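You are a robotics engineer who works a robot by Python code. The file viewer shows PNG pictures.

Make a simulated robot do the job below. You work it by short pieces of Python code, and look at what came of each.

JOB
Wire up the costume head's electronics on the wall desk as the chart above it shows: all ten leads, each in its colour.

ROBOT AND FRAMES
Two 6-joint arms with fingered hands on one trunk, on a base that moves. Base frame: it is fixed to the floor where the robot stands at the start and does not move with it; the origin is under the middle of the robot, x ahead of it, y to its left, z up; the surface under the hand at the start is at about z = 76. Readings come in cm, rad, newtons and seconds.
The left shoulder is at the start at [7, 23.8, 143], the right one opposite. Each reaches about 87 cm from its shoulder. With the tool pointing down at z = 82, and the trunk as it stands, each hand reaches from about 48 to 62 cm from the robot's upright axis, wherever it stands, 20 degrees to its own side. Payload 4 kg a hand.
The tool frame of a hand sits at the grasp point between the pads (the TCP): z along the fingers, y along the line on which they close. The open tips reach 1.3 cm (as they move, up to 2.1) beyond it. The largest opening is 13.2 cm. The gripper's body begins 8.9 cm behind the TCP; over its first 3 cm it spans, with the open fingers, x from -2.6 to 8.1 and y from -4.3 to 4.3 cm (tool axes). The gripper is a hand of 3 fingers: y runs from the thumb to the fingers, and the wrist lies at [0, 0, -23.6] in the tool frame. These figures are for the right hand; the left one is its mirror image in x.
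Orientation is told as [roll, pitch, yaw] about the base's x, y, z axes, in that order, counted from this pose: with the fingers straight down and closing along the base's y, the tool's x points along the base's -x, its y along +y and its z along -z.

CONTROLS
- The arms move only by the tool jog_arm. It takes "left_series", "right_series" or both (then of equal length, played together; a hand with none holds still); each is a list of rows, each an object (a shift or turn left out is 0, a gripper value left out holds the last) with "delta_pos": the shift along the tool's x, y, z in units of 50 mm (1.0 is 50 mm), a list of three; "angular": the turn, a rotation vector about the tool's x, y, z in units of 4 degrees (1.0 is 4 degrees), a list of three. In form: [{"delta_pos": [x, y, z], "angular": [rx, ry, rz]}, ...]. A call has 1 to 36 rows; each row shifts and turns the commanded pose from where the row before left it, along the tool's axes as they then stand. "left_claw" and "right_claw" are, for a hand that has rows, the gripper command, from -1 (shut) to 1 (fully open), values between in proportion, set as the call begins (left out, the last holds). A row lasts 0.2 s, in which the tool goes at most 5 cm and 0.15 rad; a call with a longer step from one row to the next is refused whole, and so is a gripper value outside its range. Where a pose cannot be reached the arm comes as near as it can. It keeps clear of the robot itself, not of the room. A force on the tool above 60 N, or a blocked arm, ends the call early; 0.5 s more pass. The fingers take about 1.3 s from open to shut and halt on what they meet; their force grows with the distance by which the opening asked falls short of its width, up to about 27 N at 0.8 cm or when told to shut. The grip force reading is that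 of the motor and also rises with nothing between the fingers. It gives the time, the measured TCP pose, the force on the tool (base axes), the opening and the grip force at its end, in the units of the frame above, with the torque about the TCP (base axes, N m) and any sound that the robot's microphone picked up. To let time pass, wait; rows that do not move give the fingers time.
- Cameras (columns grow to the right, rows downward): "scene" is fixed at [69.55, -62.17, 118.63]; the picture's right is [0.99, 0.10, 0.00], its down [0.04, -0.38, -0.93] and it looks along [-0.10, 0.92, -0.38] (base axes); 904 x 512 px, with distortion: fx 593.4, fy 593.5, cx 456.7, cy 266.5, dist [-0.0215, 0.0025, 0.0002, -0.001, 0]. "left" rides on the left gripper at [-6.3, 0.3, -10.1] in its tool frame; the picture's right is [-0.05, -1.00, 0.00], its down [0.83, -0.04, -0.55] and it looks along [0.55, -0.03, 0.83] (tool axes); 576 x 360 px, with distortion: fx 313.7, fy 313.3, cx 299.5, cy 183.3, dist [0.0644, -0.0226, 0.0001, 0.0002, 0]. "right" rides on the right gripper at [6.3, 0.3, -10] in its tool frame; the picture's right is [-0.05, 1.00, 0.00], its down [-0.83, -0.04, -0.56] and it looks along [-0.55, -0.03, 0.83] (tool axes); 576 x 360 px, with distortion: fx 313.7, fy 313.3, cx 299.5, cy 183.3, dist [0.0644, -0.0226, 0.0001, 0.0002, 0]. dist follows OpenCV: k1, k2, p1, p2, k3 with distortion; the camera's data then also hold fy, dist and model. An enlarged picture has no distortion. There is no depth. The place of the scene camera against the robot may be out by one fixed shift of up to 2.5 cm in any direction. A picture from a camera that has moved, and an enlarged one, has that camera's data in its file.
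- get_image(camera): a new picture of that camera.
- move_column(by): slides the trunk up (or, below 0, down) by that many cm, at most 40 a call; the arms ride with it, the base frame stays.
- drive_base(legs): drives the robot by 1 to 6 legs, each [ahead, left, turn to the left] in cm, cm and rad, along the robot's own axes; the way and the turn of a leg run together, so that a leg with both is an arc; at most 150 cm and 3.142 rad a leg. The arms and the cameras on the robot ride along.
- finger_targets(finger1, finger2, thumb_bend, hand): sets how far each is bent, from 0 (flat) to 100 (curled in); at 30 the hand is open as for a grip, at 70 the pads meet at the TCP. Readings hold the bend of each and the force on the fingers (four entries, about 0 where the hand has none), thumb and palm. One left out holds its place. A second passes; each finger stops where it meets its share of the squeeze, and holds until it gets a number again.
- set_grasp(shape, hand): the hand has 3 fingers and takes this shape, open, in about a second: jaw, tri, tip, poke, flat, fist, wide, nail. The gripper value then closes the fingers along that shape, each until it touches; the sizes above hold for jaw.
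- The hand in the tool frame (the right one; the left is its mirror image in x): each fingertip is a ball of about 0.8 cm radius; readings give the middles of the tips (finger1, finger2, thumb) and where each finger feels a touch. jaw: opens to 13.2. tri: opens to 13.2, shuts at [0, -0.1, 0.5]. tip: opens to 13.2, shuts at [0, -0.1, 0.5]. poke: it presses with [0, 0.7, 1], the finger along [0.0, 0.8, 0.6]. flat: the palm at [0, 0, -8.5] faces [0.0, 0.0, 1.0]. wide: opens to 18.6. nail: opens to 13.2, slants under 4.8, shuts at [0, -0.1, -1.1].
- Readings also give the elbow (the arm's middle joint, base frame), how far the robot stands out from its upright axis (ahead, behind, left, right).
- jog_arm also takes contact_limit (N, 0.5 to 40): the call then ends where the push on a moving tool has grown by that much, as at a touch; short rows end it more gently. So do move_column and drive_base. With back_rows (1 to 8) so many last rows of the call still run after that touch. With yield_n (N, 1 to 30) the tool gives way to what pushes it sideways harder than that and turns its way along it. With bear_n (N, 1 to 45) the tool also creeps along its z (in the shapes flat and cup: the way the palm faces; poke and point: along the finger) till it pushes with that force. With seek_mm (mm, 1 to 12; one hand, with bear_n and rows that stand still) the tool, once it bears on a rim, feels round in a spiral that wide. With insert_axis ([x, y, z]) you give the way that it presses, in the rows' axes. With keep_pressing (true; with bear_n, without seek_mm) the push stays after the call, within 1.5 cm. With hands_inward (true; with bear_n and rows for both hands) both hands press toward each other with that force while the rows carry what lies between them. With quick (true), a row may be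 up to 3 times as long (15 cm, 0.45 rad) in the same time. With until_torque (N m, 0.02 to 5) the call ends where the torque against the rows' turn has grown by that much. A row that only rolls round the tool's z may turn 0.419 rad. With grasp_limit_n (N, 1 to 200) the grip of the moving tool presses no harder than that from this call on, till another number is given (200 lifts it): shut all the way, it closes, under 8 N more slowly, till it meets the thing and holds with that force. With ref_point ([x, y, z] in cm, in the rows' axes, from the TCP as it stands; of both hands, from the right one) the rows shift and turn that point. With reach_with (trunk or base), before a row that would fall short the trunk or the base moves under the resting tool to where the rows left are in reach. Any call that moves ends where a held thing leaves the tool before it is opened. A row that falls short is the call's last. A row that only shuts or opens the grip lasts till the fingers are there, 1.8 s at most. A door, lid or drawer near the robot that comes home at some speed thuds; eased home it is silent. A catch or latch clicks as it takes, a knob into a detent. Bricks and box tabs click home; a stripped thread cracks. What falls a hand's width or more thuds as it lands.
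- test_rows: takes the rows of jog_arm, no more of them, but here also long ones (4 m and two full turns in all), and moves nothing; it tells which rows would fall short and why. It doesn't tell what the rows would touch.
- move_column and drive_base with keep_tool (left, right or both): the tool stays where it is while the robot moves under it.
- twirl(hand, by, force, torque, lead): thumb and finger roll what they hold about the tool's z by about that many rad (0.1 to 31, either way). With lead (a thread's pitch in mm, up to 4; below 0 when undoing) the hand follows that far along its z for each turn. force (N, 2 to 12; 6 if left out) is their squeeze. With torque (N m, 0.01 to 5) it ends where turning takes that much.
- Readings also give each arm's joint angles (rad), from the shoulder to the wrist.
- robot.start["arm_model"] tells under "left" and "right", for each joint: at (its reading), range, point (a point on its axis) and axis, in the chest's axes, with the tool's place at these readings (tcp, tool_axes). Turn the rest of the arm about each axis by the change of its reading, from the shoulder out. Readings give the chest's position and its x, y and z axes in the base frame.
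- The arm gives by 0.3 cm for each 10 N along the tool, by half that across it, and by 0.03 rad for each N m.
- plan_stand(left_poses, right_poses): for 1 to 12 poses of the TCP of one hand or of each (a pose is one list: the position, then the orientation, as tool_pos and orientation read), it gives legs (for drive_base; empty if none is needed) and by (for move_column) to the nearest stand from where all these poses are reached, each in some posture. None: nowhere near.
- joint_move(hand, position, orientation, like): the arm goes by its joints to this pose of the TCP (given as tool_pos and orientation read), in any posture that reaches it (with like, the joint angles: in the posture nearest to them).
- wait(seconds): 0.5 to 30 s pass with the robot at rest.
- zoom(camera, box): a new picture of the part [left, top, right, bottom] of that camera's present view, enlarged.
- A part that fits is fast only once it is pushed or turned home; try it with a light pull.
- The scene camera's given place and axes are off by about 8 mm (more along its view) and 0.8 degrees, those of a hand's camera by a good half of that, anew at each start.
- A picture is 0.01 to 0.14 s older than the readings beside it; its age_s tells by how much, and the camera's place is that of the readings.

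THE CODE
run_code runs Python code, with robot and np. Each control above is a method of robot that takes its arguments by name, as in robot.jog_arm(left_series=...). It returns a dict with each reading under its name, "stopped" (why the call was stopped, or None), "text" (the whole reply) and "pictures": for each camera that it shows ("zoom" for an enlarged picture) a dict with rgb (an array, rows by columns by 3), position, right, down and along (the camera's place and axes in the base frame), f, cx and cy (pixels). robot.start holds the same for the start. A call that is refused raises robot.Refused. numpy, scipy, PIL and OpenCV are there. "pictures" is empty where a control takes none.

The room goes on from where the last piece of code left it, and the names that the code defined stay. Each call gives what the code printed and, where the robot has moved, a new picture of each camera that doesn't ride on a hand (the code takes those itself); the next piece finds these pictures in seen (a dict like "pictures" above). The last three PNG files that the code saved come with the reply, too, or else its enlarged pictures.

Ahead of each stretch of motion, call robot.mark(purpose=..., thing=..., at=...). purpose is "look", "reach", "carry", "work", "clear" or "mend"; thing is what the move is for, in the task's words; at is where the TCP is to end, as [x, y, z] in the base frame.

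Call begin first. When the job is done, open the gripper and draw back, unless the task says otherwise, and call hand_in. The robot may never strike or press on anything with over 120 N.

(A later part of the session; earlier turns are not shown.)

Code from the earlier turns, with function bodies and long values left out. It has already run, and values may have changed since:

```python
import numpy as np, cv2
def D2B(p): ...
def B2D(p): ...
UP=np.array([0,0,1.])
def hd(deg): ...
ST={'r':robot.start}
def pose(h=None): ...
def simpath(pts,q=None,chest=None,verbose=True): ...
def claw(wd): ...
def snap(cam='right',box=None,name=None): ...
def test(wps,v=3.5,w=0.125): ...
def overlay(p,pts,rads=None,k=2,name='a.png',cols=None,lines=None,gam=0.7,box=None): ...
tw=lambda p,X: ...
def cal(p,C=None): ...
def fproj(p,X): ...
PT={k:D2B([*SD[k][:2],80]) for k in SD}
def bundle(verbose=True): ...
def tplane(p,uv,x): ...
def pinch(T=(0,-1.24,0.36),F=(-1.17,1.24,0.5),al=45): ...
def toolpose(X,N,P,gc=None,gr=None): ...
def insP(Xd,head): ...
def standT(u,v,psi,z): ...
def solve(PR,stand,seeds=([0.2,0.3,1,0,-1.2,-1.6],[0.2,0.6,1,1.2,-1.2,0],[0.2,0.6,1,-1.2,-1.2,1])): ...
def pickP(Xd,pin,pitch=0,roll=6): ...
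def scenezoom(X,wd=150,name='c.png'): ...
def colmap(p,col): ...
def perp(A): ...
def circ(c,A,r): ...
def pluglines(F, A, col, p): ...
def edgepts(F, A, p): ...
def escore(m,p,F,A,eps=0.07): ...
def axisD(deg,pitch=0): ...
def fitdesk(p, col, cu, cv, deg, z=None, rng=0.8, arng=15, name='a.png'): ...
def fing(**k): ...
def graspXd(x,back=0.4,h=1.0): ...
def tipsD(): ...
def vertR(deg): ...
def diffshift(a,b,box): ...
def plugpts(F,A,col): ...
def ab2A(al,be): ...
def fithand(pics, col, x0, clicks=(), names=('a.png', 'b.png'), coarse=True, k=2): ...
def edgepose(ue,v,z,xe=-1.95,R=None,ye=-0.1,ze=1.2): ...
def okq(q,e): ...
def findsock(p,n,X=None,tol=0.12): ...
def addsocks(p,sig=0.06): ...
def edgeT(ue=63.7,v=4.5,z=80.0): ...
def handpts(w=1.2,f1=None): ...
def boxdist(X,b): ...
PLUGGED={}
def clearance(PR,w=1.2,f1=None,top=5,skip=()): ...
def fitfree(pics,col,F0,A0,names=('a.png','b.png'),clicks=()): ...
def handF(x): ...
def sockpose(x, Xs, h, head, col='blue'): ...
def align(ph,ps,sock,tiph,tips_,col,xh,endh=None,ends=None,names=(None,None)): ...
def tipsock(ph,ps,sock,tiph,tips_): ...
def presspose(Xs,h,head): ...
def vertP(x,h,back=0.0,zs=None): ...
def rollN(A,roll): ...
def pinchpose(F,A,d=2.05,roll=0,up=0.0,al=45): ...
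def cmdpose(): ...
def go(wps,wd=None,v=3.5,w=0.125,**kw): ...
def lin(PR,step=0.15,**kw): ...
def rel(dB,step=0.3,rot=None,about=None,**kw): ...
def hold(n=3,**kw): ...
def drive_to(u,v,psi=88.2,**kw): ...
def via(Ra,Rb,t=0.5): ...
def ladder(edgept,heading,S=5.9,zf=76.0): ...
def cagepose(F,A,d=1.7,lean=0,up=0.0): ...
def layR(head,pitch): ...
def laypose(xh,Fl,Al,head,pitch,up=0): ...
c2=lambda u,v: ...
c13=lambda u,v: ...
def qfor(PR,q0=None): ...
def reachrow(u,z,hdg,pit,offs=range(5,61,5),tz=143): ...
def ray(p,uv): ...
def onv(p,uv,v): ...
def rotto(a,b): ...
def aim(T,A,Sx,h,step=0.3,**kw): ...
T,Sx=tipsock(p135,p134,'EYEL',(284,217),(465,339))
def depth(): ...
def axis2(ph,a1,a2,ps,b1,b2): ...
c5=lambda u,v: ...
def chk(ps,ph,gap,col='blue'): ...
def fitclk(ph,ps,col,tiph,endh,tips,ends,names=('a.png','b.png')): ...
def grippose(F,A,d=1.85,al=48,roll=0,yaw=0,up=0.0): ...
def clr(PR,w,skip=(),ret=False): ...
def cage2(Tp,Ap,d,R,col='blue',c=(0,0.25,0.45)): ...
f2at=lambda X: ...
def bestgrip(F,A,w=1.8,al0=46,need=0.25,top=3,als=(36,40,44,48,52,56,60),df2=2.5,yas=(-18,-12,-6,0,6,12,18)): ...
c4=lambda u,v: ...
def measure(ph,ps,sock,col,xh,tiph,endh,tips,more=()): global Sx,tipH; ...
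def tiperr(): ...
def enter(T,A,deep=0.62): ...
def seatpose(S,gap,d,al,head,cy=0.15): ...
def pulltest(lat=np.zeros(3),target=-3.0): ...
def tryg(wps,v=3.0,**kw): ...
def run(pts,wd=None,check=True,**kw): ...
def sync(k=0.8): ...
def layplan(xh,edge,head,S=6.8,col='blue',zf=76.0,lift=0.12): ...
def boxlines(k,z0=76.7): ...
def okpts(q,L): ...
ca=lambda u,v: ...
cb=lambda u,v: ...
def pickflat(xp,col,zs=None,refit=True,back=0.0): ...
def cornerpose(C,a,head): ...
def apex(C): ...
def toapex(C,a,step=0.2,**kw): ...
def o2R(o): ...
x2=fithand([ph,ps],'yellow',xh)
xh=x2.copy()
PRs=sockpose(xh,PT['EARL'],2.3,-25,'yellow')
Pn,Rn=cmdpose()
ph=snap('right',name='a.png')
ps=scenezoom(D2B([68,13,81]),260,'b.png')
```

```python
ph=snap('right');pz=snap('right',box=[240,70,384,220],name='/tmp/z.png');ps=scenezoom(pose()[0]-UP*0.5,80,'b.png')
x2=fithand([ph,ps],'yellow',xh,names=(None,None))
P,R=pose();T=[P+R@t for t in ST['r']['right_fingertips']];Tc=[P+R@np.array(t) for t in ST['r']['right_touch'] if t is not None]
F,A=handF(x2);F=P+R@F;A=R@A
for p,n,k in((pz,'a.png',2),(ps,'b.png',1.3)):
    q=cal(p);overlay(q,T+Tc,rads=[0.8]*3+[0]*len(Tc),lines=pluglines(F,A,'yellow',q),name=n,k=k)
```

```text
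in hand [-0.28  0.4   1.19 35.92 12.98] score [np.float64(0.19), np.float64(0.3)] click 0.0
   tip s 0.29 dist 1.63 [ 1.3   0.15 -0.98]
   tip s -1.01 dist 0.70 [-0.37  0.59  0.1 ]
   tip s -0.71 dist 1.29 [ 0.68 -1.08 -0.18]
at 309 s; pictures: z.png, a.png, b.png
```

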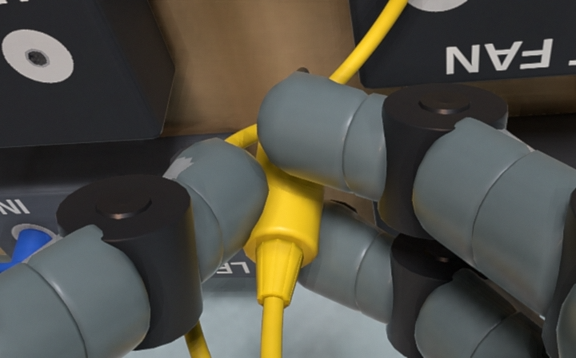

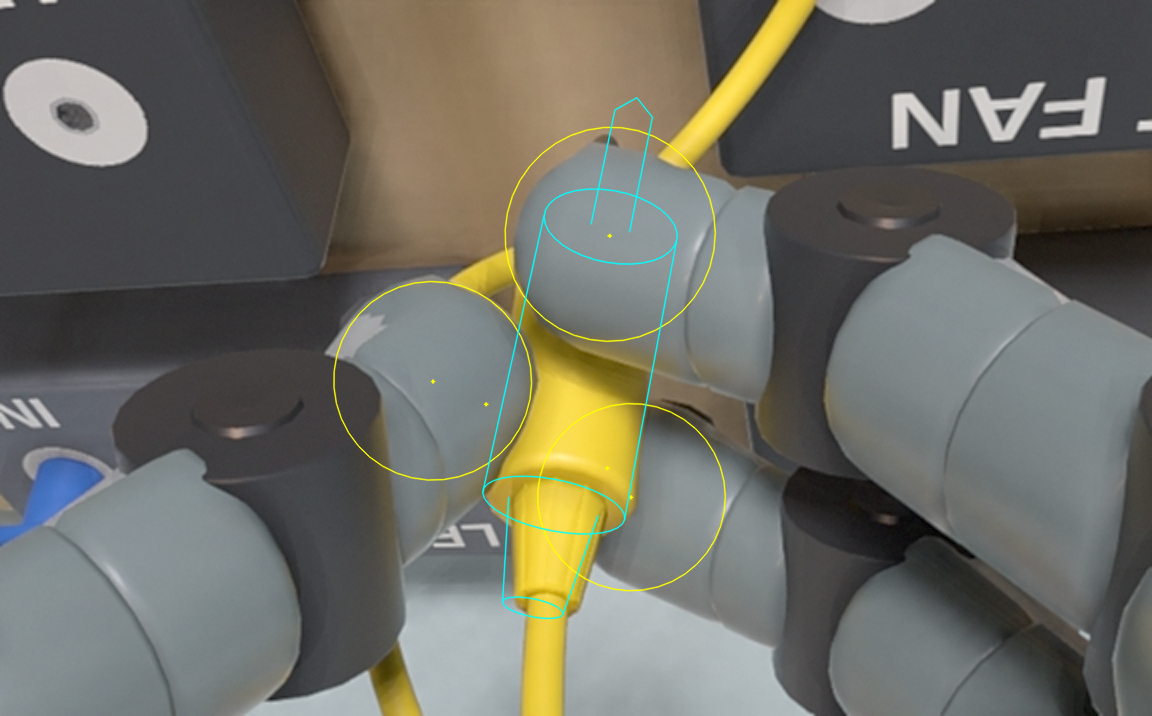

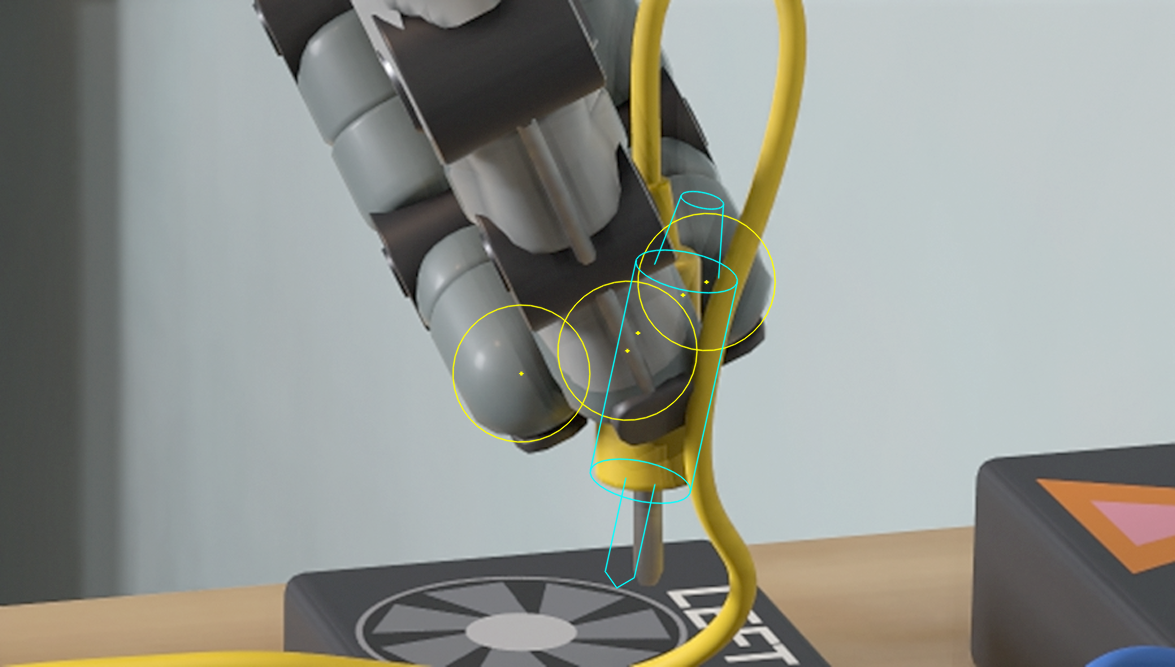

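```python
cz=lambda u,v,k=2:((u+.5)/k-.5,(v+.5)/k-.5)
x2=fithand([pz,ps],'yellow',xh,clicks=[(0,'tip',cz(608,136)),(1,'tip',c13(648,586)),(0,'end',cz(546,607)),(1,'end',c13(648,178))],names=(None,None),coarse=False)
xh=x2.copy()
PRs=sockpose(xh,PT['EARL'],2.3,-25,'yellow');print(B2D(PRs[0]),clr(sockpose(xh,PT['EARL'],0,-25,'yellow'),0.6,ret=True))
r=tryg([(PRs[0]+D2B([0.6,3.2,0.6]),PRs[1]),PRs],v=1.6)
print(ST['r']['right_fingertips'],ST['r'].get('right_touch'),ST['r']['right_bend'])
ph=snap('right',box=[220,30,412,230],name='a.png');ps=scenezoom(PT['EARL']+UP*2.5,100,'b.png');pw=scenezoom(D2B([68,13,81]),260,'c.png')
```

```text
in hand [-0.14  0.32  0.94 24.88  8.27] score [np.float64(0.21), np.float64(0.18)] click 0.072
   tip s 0.14 dist 1.43 [ 1.26  0.27 -0.63]
   tip s -0.79 dist 0.98 [-0.76  0.56  0.26]
   tip s -0.55 dist 1.14 [ 0.36 -1.08  0.01]
[76.03593848  5.96547116 84.14324476] (np.float64(0.21198093016811015), ('f1nail', 'ctl'))
sim n 7 err 0.01 marg [0.76 1.12 1.07 2.46 0.6  2.86] maxdq 0.05 min|q5| 1.27 qend [-0.39  0.81  1.44  0.4  -1.27  0.14]
min clr (np.float64(1.1349366494540762), ('th_0', 'PEYEL'))
t 313.4 stop None | D [75.94  6.04 84.13] o [-0.158, -0.426, 0.247] F [ 0.2  0.3 -0.2] w 0.12 gf 4.1 ff [0.1, 2.5, 0.0, 0.1, 2.3, 0.0] q [-0.4   0.83  1.45  0.42 -1.26  0.15]
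   lag [-0.09  0.07 -0.01]
[[1.18, 0.61, 0.44], [-1.23, 0.76, 0.49], [-0.01, -0.84, 0.45]] [None, [-0.98, 0.6, 0.43], [-0.22, -0.4, 0.42]] [71.0, 69.0, 70.0]
at 314 s; pictures: scene, a.png, b.png, c.png
```

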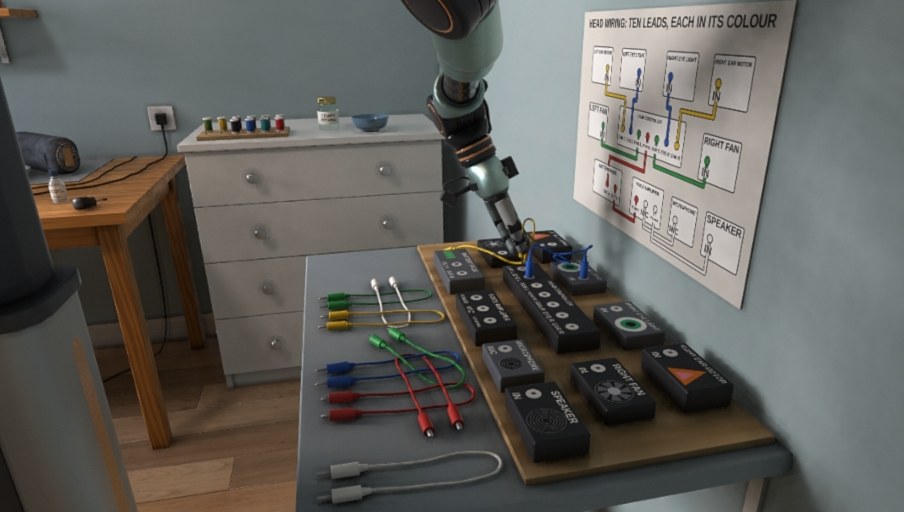

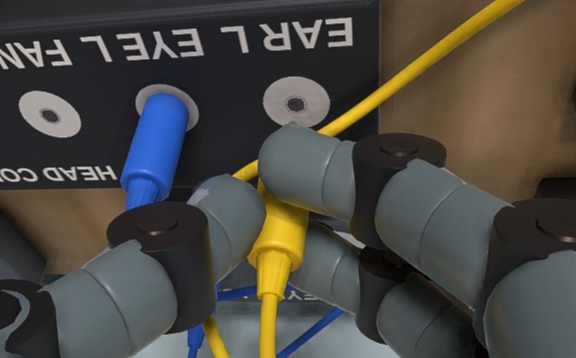

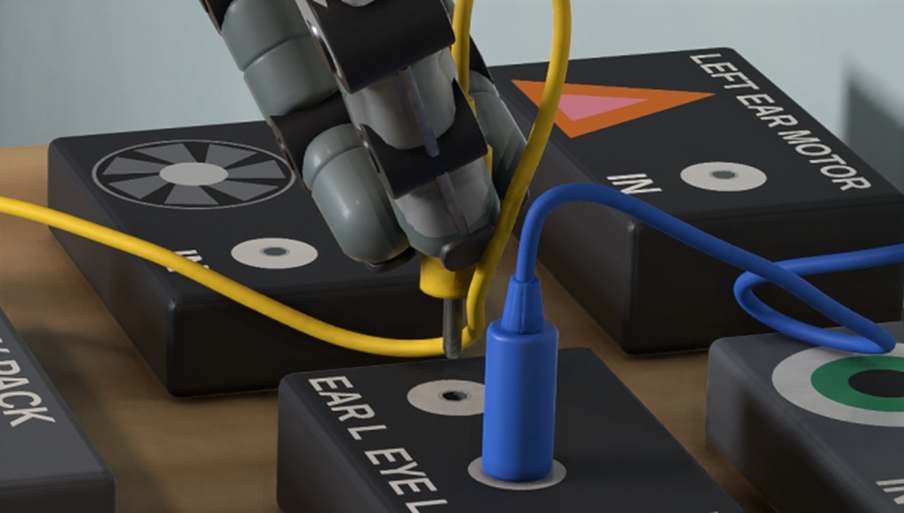

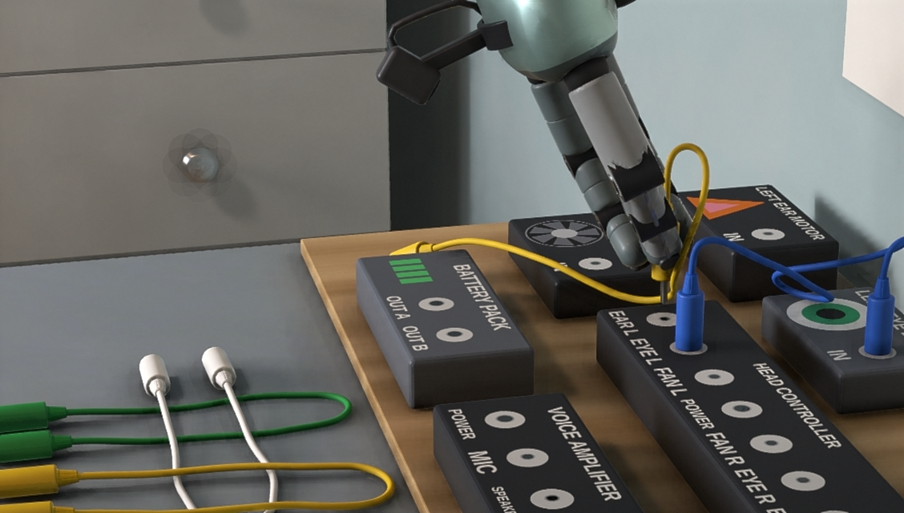

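```python
pz=snap('right',box=[290,70,350,130],name='a.png');ps2=scenezoom(PT['EARL']+UP*1,60,'b.png')
print(fproj(cal(pz),PT['EARL']),fproj(cal(ps2),PT['EARL']),findsock(pz,'EARL'),findsock(ps2,'EARL'))
```

```text
[[286.00560896 102.3308681 ]] [[453.87644215 361.68683495]] (array([288.52625103, 109.08932027]), array([71.01067633, 29.49044745, 79.663397  ]), np.float64(0.8660943804335445), np.int64(43)) (array([455.22590001, 363.40009015]), array([70.96342412, 29.40981514, 79.663397  ]), np.float64(0.8519779103089156), np.int64(36))
at 317 s; pictures: a.png, b.png
```

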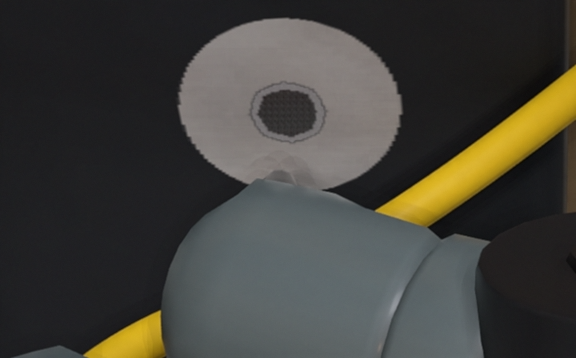

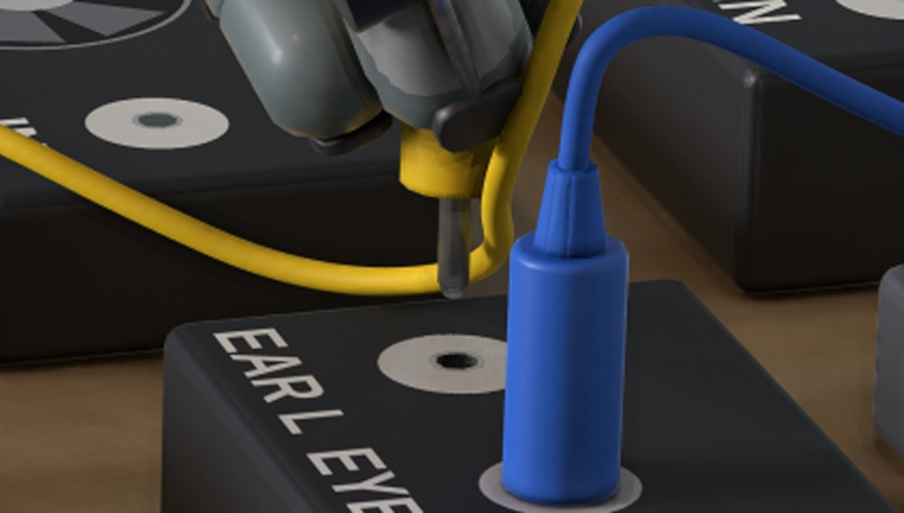

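```python
for head in (-60,-70,-80):
    PR=sockpose(xh,PT['EARL'],0.0,head,'yellow');q,e,m=qfor(PR);print(head,clr(PR,0.6,ret=True),q.round(2),round(e,2),round(m,2),B2D(PR[1][:,0]).round(2))
Pa=sockpose(xh,PT['EARL']+hd(125)*2.2,3.1,-50,'yellow');Pb=sockpose(xh,PT['EARL']+hd(85)*2.0,3.0,-72,'yellow');PRs=sockpose(xh,PT['EARL'],2.3,-72,'yellow')
r=tryg([Pa,Pb,PRs],v=1.2)
print(ST['r']['right_fingertips'],ST['r'].get('right_touch'),ST['r']['right_bend'])
ph=snap('right',box=[220,30,412,230],name='a.png');ps=scenezoom(PT['EARL']+UP*2.5,100,'b.png');pw=scenezoom(D2B([68,13,81]),260,'c.png')
```

```text
-60 (np.float64(0.21198093016811015), ('f1nail', 'ctl')) [-0.07  0.71  1.06  0.44 -1.43  0.43] 0.0 0.58 [-0.71  0.57 -0.42]
-70 (np.float64(0.21198093016811015), ('f1nail', 'ctl')) [ 0.    0.71  0.96  0.48 -1.45  0.52] 0.0 0.55 [-0.6   0.69 -0.42]
-80 (np.float64(0.21198093016811015), ('f1nail', 'ctl')) [ 0.08  0.71  0.84  0.51 -1.47  0.61] 0.0 0.54 [-0.47  0.78 -0.42]
sim n 10 err 0.01 marg [0.8  1.14 0.98 2.31 0.46 2.42] maxdq 0.09 min|q5| 1.32 qend [-0.04  0.76  1.05  0.55 -1.52  0.58]
min clr (np.float64(2.568769847277034), ('th_0', 'PEYEL'))
t 321.6 stop None | D [76.18  6.32 84.2 ] o [-0.161, -0.431, -0.57] F [ 0.1 -1.   0.1] w 0.12 gf 3.3 ff [0.1, 2.3, 0.0, 0.1, 2.3, 0.1] q [-0.06  0.77  1.07  0.56 -1.52  0.59]
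   lag [ 0.06 -0.09  0.06]
[[1.18, 0.61, 0.44], [-1.23, 0.76, 0.49], [-0.01, -0.84, 0.45]] [None, [-0.85, 0.65, 0.44], [-0.16, -0.4, 0.41]] [71.0, 69.0, 70.0]
at 322 s; pictures: scene, a.png, b.png, c.png
```

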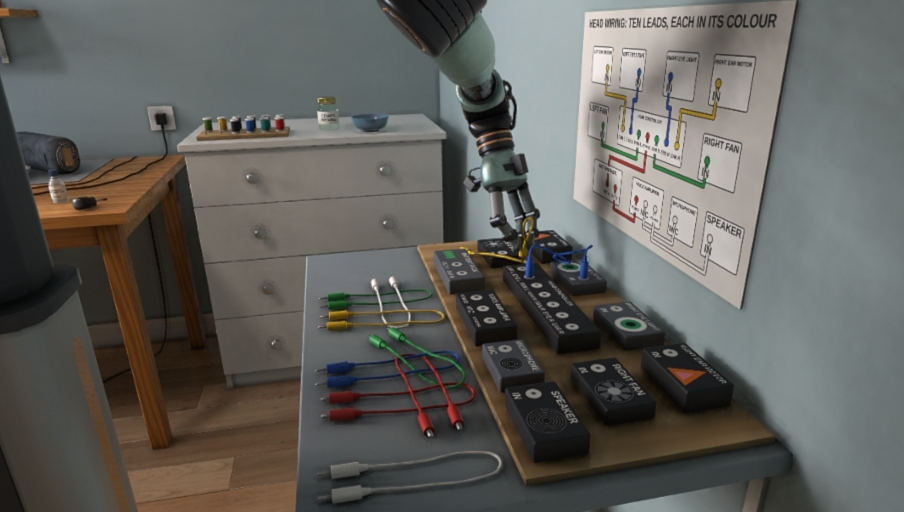

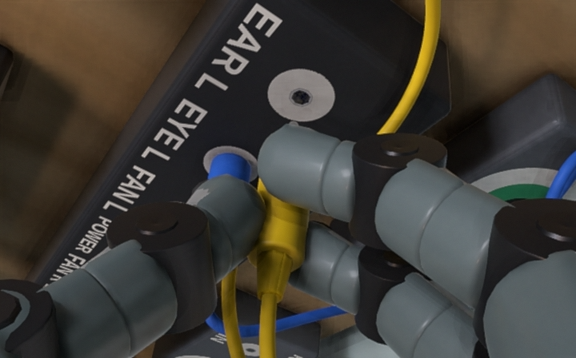

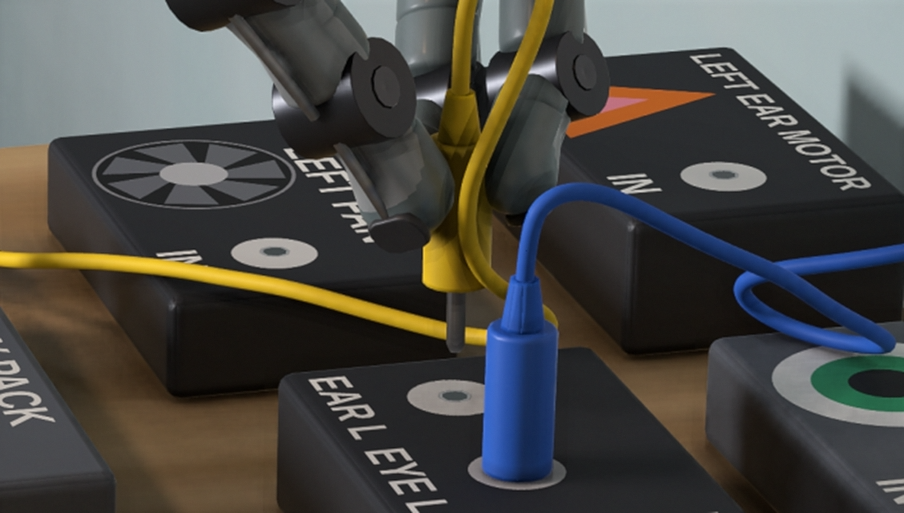

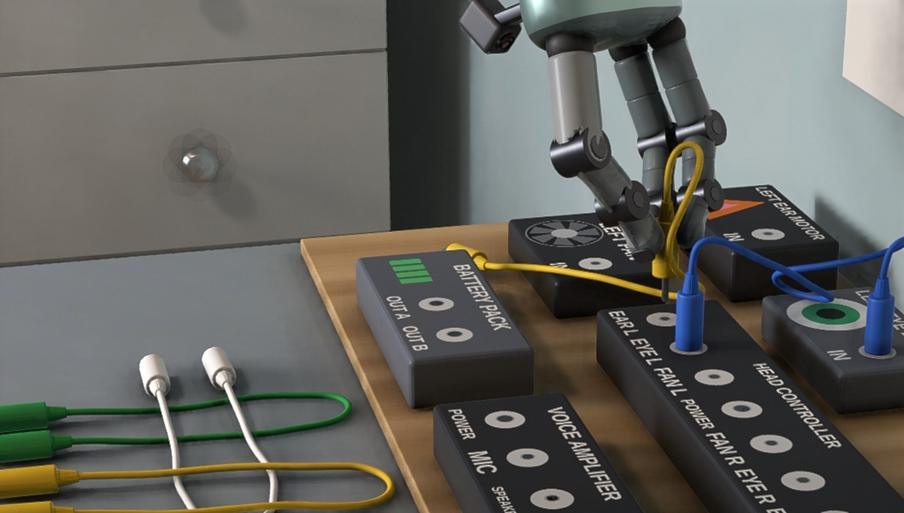

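```python
T,A,xh=measure(ph,ps,'EARL','yellow',xh,(293,121.5),(268,297),(456,352),more=[(1,'end',(463,93))])
q=cal(ps);overlay(q,[T,Sx],lines=pluglines(T-A*1.4,A,'yellow',q),name='b.png',k=1.3)
q=cal(ph);overlay(q,[T,Sx],lines=pluglines(T-A*1.4,A,'yellow',q),name='a.png',k=2)
```

```text
tip-socket [-0.05 -0.09  0.91] [[300.6, 96.0], [453.8, 397.2]]
in hand [-0.11  0.29  0.93 24.88  8.67] score [np.float64(0.19), np.float64(0.22)] click 0.066
   tip s 0.15 dist 1.41 [ 1.23  0.3  -0.62]
   tip s -0.79 dist 1.02 [-0.79  0.59  0.27]
   tip s -0.56 dist 1.10 [ 0.34 -1.05  0.02]
axis [ 0.005  0.002 -1.   ] sock-PT [0.08 0.   0.01]
at 322 s; pictures: b.png, a.png
```

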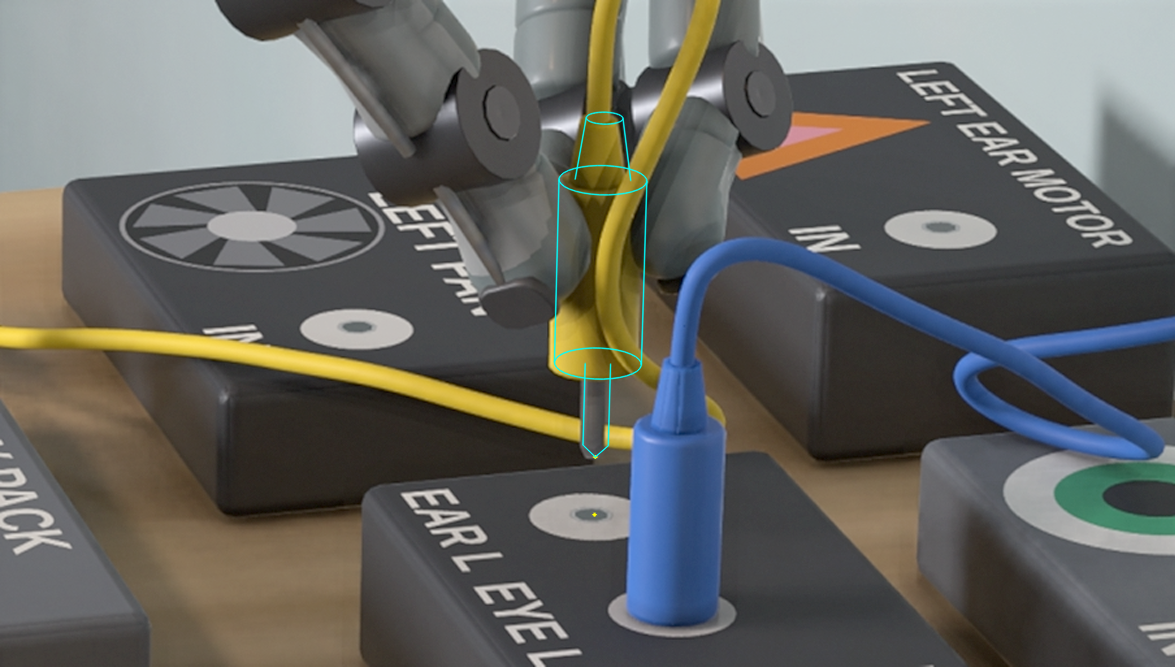

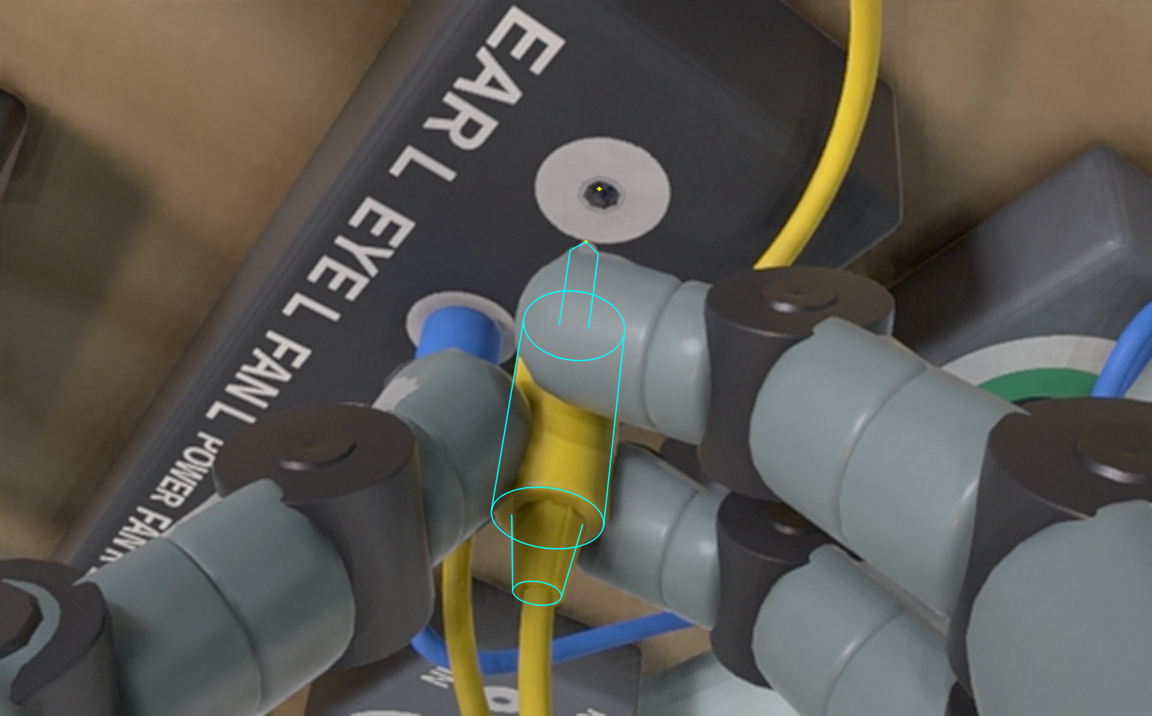

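```python
robot.mark(purpose='work',thing='yellow lead plug into EAR L',at=(pose()[0]-UP*2.3).round(1).tolist())
d=enter(T,A)
print(ST['r']['right_fingertips'],ST['r'].get('right_touch'))
ph=snap('right');ps=scenezoom(PT['EARL']+UP*1.5,100,'b.png');chk(ps,ph,1.4-d,'yellow')
```

```text
t 323.9 stop None | D [76.11  6.53 83.69] o [-0.161, -0.431, -0.57] F [0.5 0.5 1.4] w 0.12 gf 2.8 ff [0.1, 2.2, 0.0, 0.0, 2.3, 0.0] q [-0.04  0.76  1.04  0.55 -1.51  0.57]
   lag [-0.1   0.08  0.02]
   tip rel socket [-0.11  0.12  0.4 ]
t 325.7 stop None | D [76.13  6.48 82.73] o [-0.16, -0.432, -0.578] F [0.3 0.  3.8] w 0.06 gf 7.0 ff [0.1, 4.6, 0.0, 0.0, 4.9, 0.0] q [-0.01  0.74  0.98  0.52 -1.48  0.56]
   lag [-0.12  0.09  0.07]
   tip rel socket [-0.1   0.07 -0.56]
[[1.23, 0.5, 0.28], [-1.23, 0.76, 0.49], [-0.06, -0.77, 0.34]] [None, [-0.91, 0.58, 0.45], [-0.12, -0.29, 0.39]]
at 326 s; pictures: scene, a.png, b.png
```

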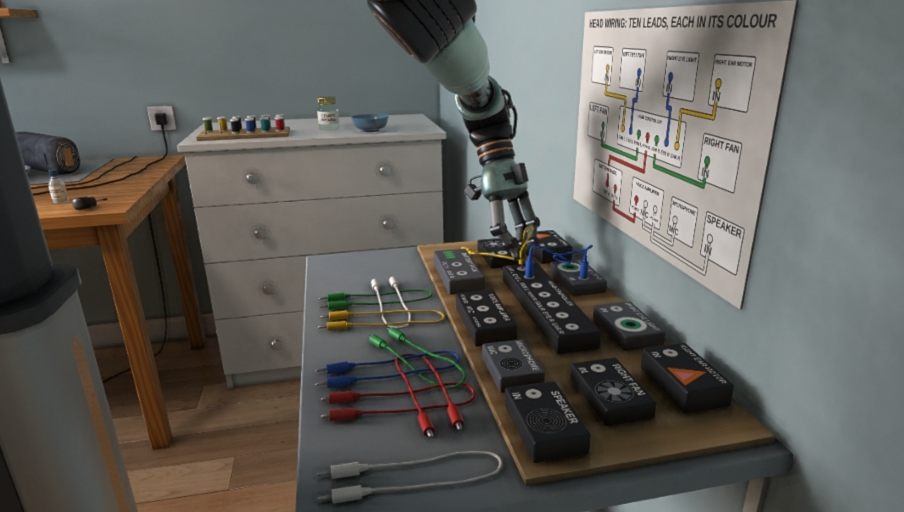

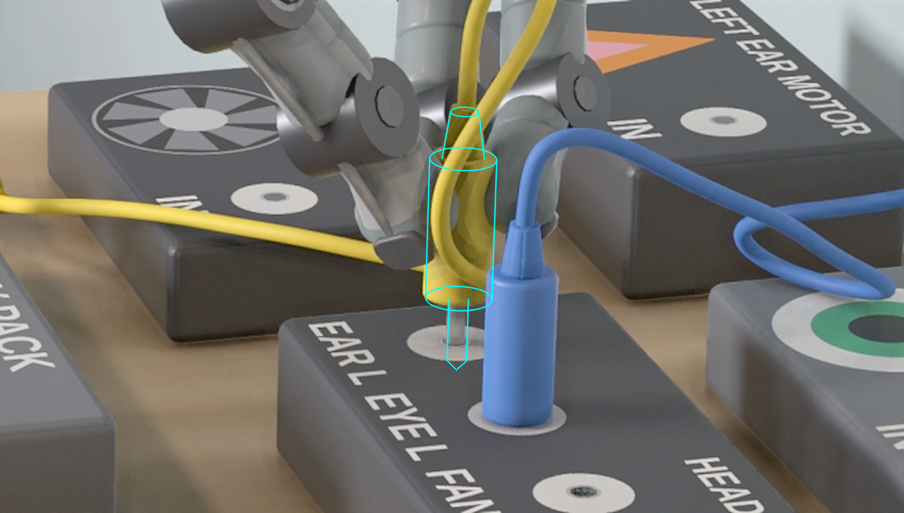

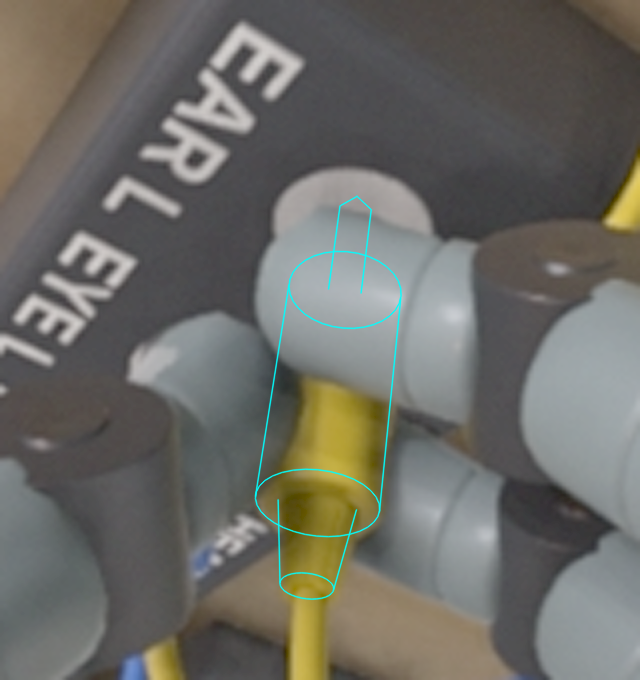

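```python
r=rel(-UP*0.75+D2B([0.08,-0.08,0]),step=0.15,wd=0,grasp_limit_n=16,contact_limit=14)
d=depth()
print(ST['r']['right_fingertips'],ST['r'].get('right_touch'),tipsD())
ph=snap('right');ps=scenezoom(PT['EARL']+UP*1.5,100,'b.png');chk(ps,ph,1.4-d,'yellow')
```

```text
t 329.6 stop None | D [76.25  6.36 82.32] o [-0.156, -0.435, -0.58] F [-1.1 -1.3 10.6] w 0.01 gf 16.0 ff [0.0, 11.8, 0.1, 0.0, 16.7, 0.1] q [ 0.01  0.72  0.95  0.5  -1.47  0.55]
   lag [-0.08  0.05  0.41]
   tip rel socket [ 0.04 -0.05 -0.97]
[[1.16, 0.1, 0.16], [-1.23, 0.76, 0.49], [-0.03, -0.57, 0.23]] [None, [-0.92, 0.66, 0.42], [0.02, -0.19, 0.32]] [[75.69  7.17 81.67]
 [77.63  5.71 82.29]
 [75.83  5.92 82.21]]
at 330 s; pictures: scene, a.png, b.png
```

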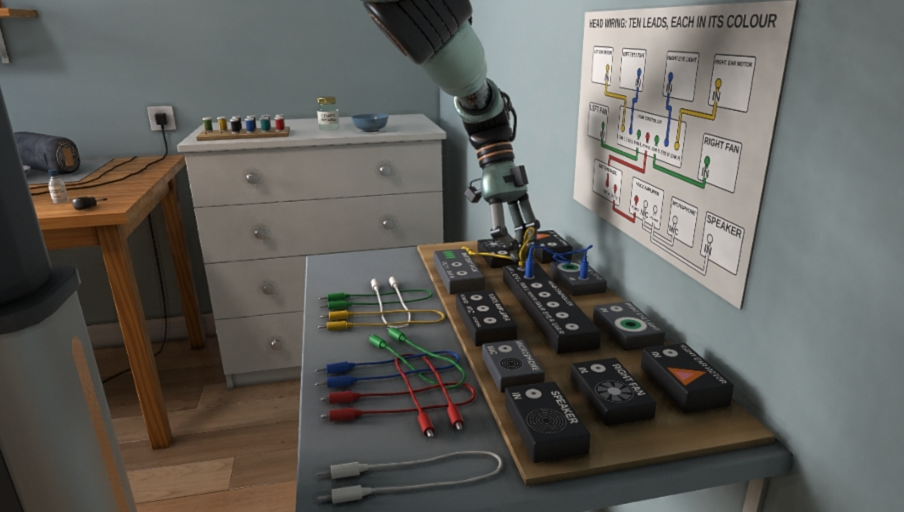

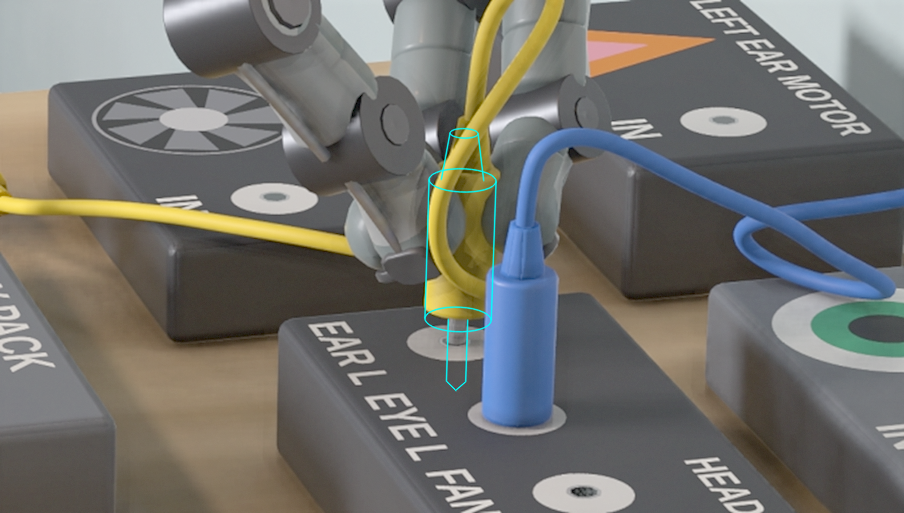

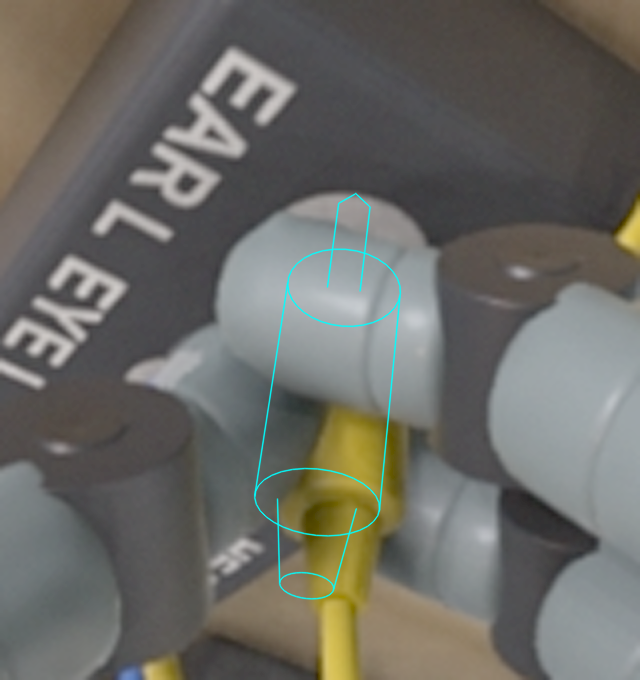

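```python
r=rel(-UP*0.8+hd(225)*0.15,step=0.14,contact_limit=9)
d=depth()
print(ST['r']['right_fingertips'],ST['r'].get('right_touch'),tipsD())
ph=snap('right');ps=scenezoom(PT['EARL']+UP*1.5,100,'b.png');chk(ps,ph,0,'yellow')
```

```text
t 333.6 stop None | D [76.07  6.32 81.7 ] o [-0.158, -0.436, -0.58] F [-0.3 -1.5  9.7] w 0.02 gf 16.5 ff [0.0, 12.4, 0.1, 0.1, 16.5, 0.0] q [ 0.02  0.71  0.92  0.49 -1.45  0.54]
   lag [-0.16  0.12  0.59]
   tip rel socket [-0.14 -0.09 -1.59]
[[1.16, 0.1, 0.16], [-1.23, 0.8, 0.5], [-0.03, -0.57, 0.23]] [None, [-0.95, 0.72, 0.27], [0.09, -0.22, 0.21]] [[75.51  7.13 81.05]
 [77.48  5.7  81.66]
 [75.65  5.88 81.59]]
at 334 s; pictures: scene, a.png, b.png
```

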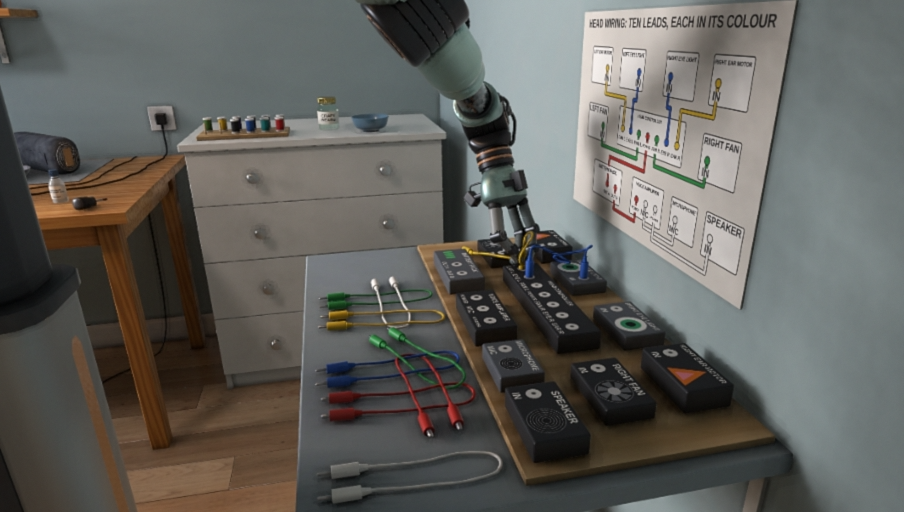

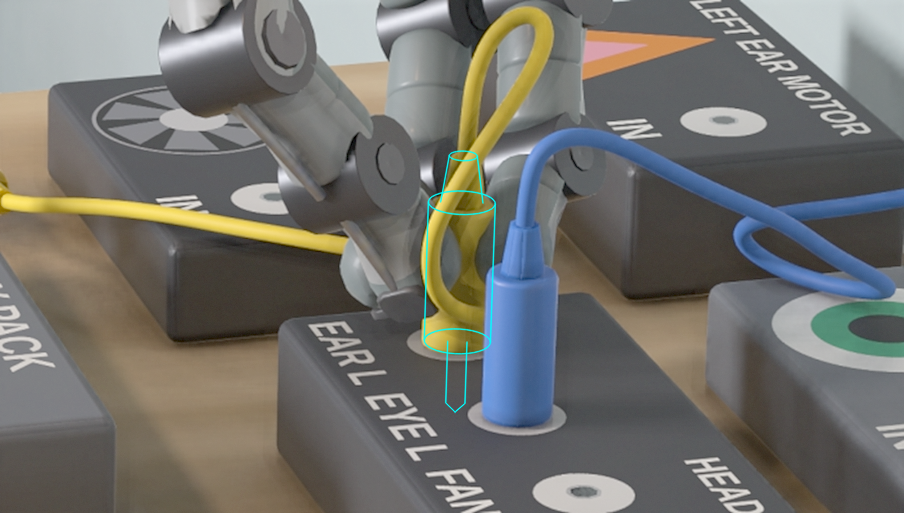

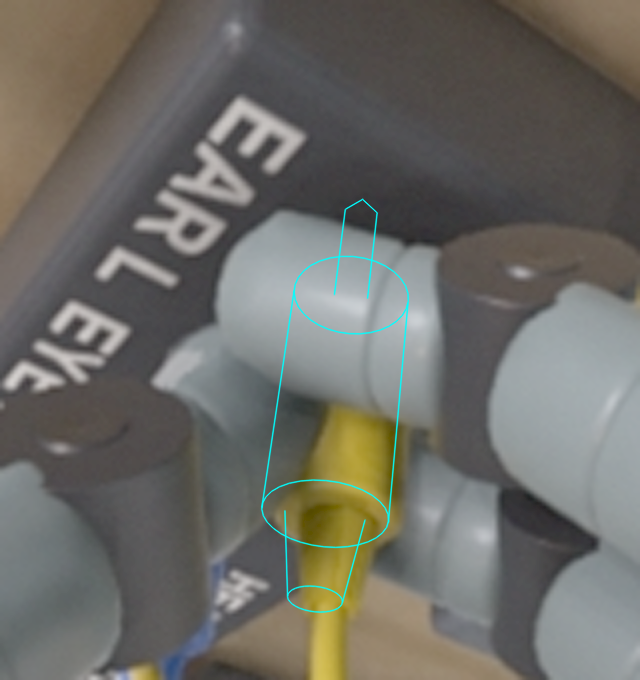

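```python
r=rel(-UP*0.36,step=0.12,contact_limit=9)
d=depth();print(tipsD())
ps=scenezoom(PT['EARL']+UP*1.5,70,'b.png')
if ST['r']['right_force'][2]>13:
    pulltest(lat=hd(45)*0.1);depth()
    ps=scenezoom(PT['EARL']+UP*1.5,70,'c.png')
```

```text
t 337.0 stop None | D [76.1  6.2 81.4] o [-0.158, -0.438, -0.58] F [-3.3 -3.3 13.9] w 0.02 gf 15.9 ff [0.1, 12.5, 0.0, 0.1, 19.0, 0.1] q [ 0.04  0.7   0.89  0.48 -1.44  0.53]
   lag [-0.13 -0.01  0.65]
   tip rel socket [-0.11 -0.23 -1.89]
[[75.55  7.   80.75]
 [77.47  5.51 81.32]
 [75.69  5.76 81.29]]
t 338.3 stop None | D [76.14  6.2  81.49] o [-0.163, -0.432, -0.58] F [-2.3 -2.2 -0.8] w 0.01 gf 8.7 ff [0.1, 8.1, 0.0, 0.0, 9.1, 0.0] q [ 0.01  0.71  0.93  0.5  -1.45  0.54]
   lag [-0.15 -0.07 -0.19]
t 339.0 stop None | D [76.1   6.21 81.7 ] o [-0.163, -0.43, -0.58] F [-2.9 -0.1 -1.6] w 0.01 gf 8.3 ff [0.0, 7.3, 0.0, 0.1, 8.4, 0.0] q [ 0.01  0.72  0.93  0.5  -1.45  0.54]
   lag [-0.19 -0.07 -0.1 ]
t 339.5 stop None | D [76.13  6.22 81.75] o [-0.164, -0.427, -0.578] F [-3.  -0.5 -3.4] w 0.01 gf 8.0 ff [0.0, 6.4, 0.0, 0.0, 8.1, 0.0] q [ 0.01  0.72  0.94  0.5  -1.45  0.54]
   lag [-0.17 -0.06 -0.13]
   tip rel socket [-0.12 -0.18 -1.54]
at 340 s; pictures: scene, b.png, c.png
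```

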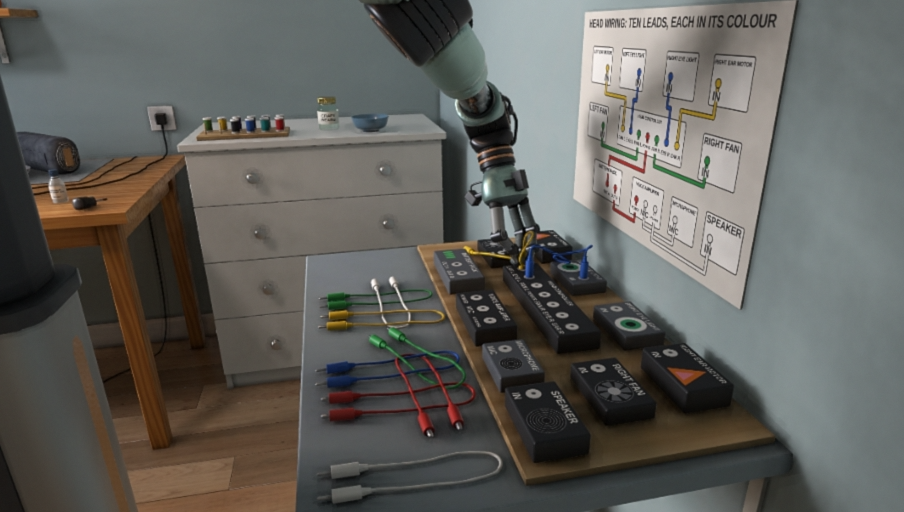

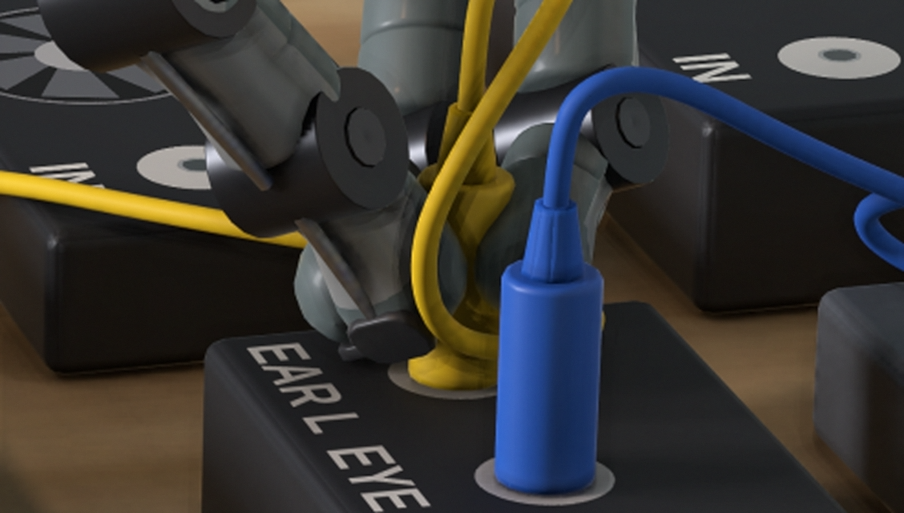

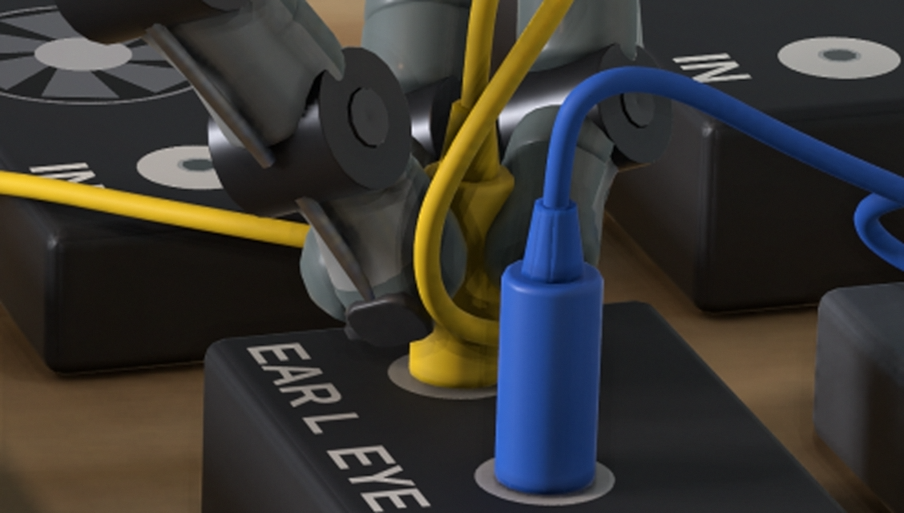

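```python
PLUGGED.add('EARL')
Pn,Rn=pose();robot.mark(purpose='clear',thing='yellow lead plug in EAR L',at=(Pn-Rn[:,2]*5).round(1).tolist())
r=lin((Pn-UP*0.05,Rn),step=0.3,wd=1.8,grasp_limit_n=5);hold(2)
robot.mark(purpose='reach',thing='other plug of the yellow lead',at=D2B([71.5,18.5,87]).round(1).tolist())
r=tryg([(Pn-Rn[:,2]*2.5+UP*0.5,Rn),(Pn-Rn[:,2]*6+UP*1,via(Rn,vertR(135),0.3)),(D2B([71.5,17.0,87.0]),vertR(135))],v=2.5)
ph=snap('right',name='a.png');ps=scenezoom(D2B([72,13,81]),160,'b.png')
```

```text
Traceback (most recent call last):
  File "code183", line 1, in <module>
    PLUGGED.add('EARL')
    ^^^^^^^^^^^
AttributeError: 'dict' object has no attribute 'add'
at 340 s; pictures: none, as the robot has not moved
```

```python
print(PLUGGED);PLUGGED=set(PLUGGED)|{'EARL'}
Pn,Rn=pose();robot.mark(purpose='clear',thing='yellow lead plug in EAR L',at=(Pn-Rn[:,2]*5).round(1).tolist())
r=run([(Pn-UP*0.05,Rn)]*3,wd=1.8,grasp_limit_n=5)
robot.mark(purpose='reach',thing='other plug of the yellow lead',at=D2B([71.5,17,87]).round(1).tolist())
r=tryg([(Pn-Rn[:,2]*2.5+UP*0.5,Rn),(Pn-Rn[:,2]*5+UP*1,via(Rn,vertR(135),0.3)),(D2B([71.5,17.0,87.0]),vertR(135))],v=2.5)
ph=snap('right',name='a.png');ps=scenezoom(D2B([72,13,81]),160,'b.png')
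```

```text
{'EYEL': 'blue', 'leye': 'blue'}
t 340.7 stop None | D [76.24  6.13 81.98] o [-0.162, -0.43, -0.577] F [-0.5 -0.3  2.2] w 1.9 gf 0.2 ff [2.3, 0.0, 0.0, 0.0, 0.1, 0.0] q [ 0.01  0.72  0.94  0.5  -1.45  0.54]
   lag [ 0.11 -0.09  0.28]
sim n 8 err 0.00 marg [0.93 1.13 0.94 1.93 0.47 2.37] maxdq 0.19 min|q5| 1.25 qend [-0.16  0.88  1.3   0.93 -1.25  0.54]
min clr (np.float64(2.704166897297193), ('f2nail', 'PEARL'))
t 342.7 stop None | D [71.45 17.25 87.09] o [0.003, 0.002, -0.473] F [-0.2  1.2 -0.8] w 1.79 gf 0.0 ff [0.1, 0.1, 0.1, 0.1, 0.0, 0.0] q [-0.17  0.89  1.32  0.94 -1.24  0.55]
   lag [-0.05  0.25  0.09]
at 343 s; pictures: scene, a.png, b.png
```

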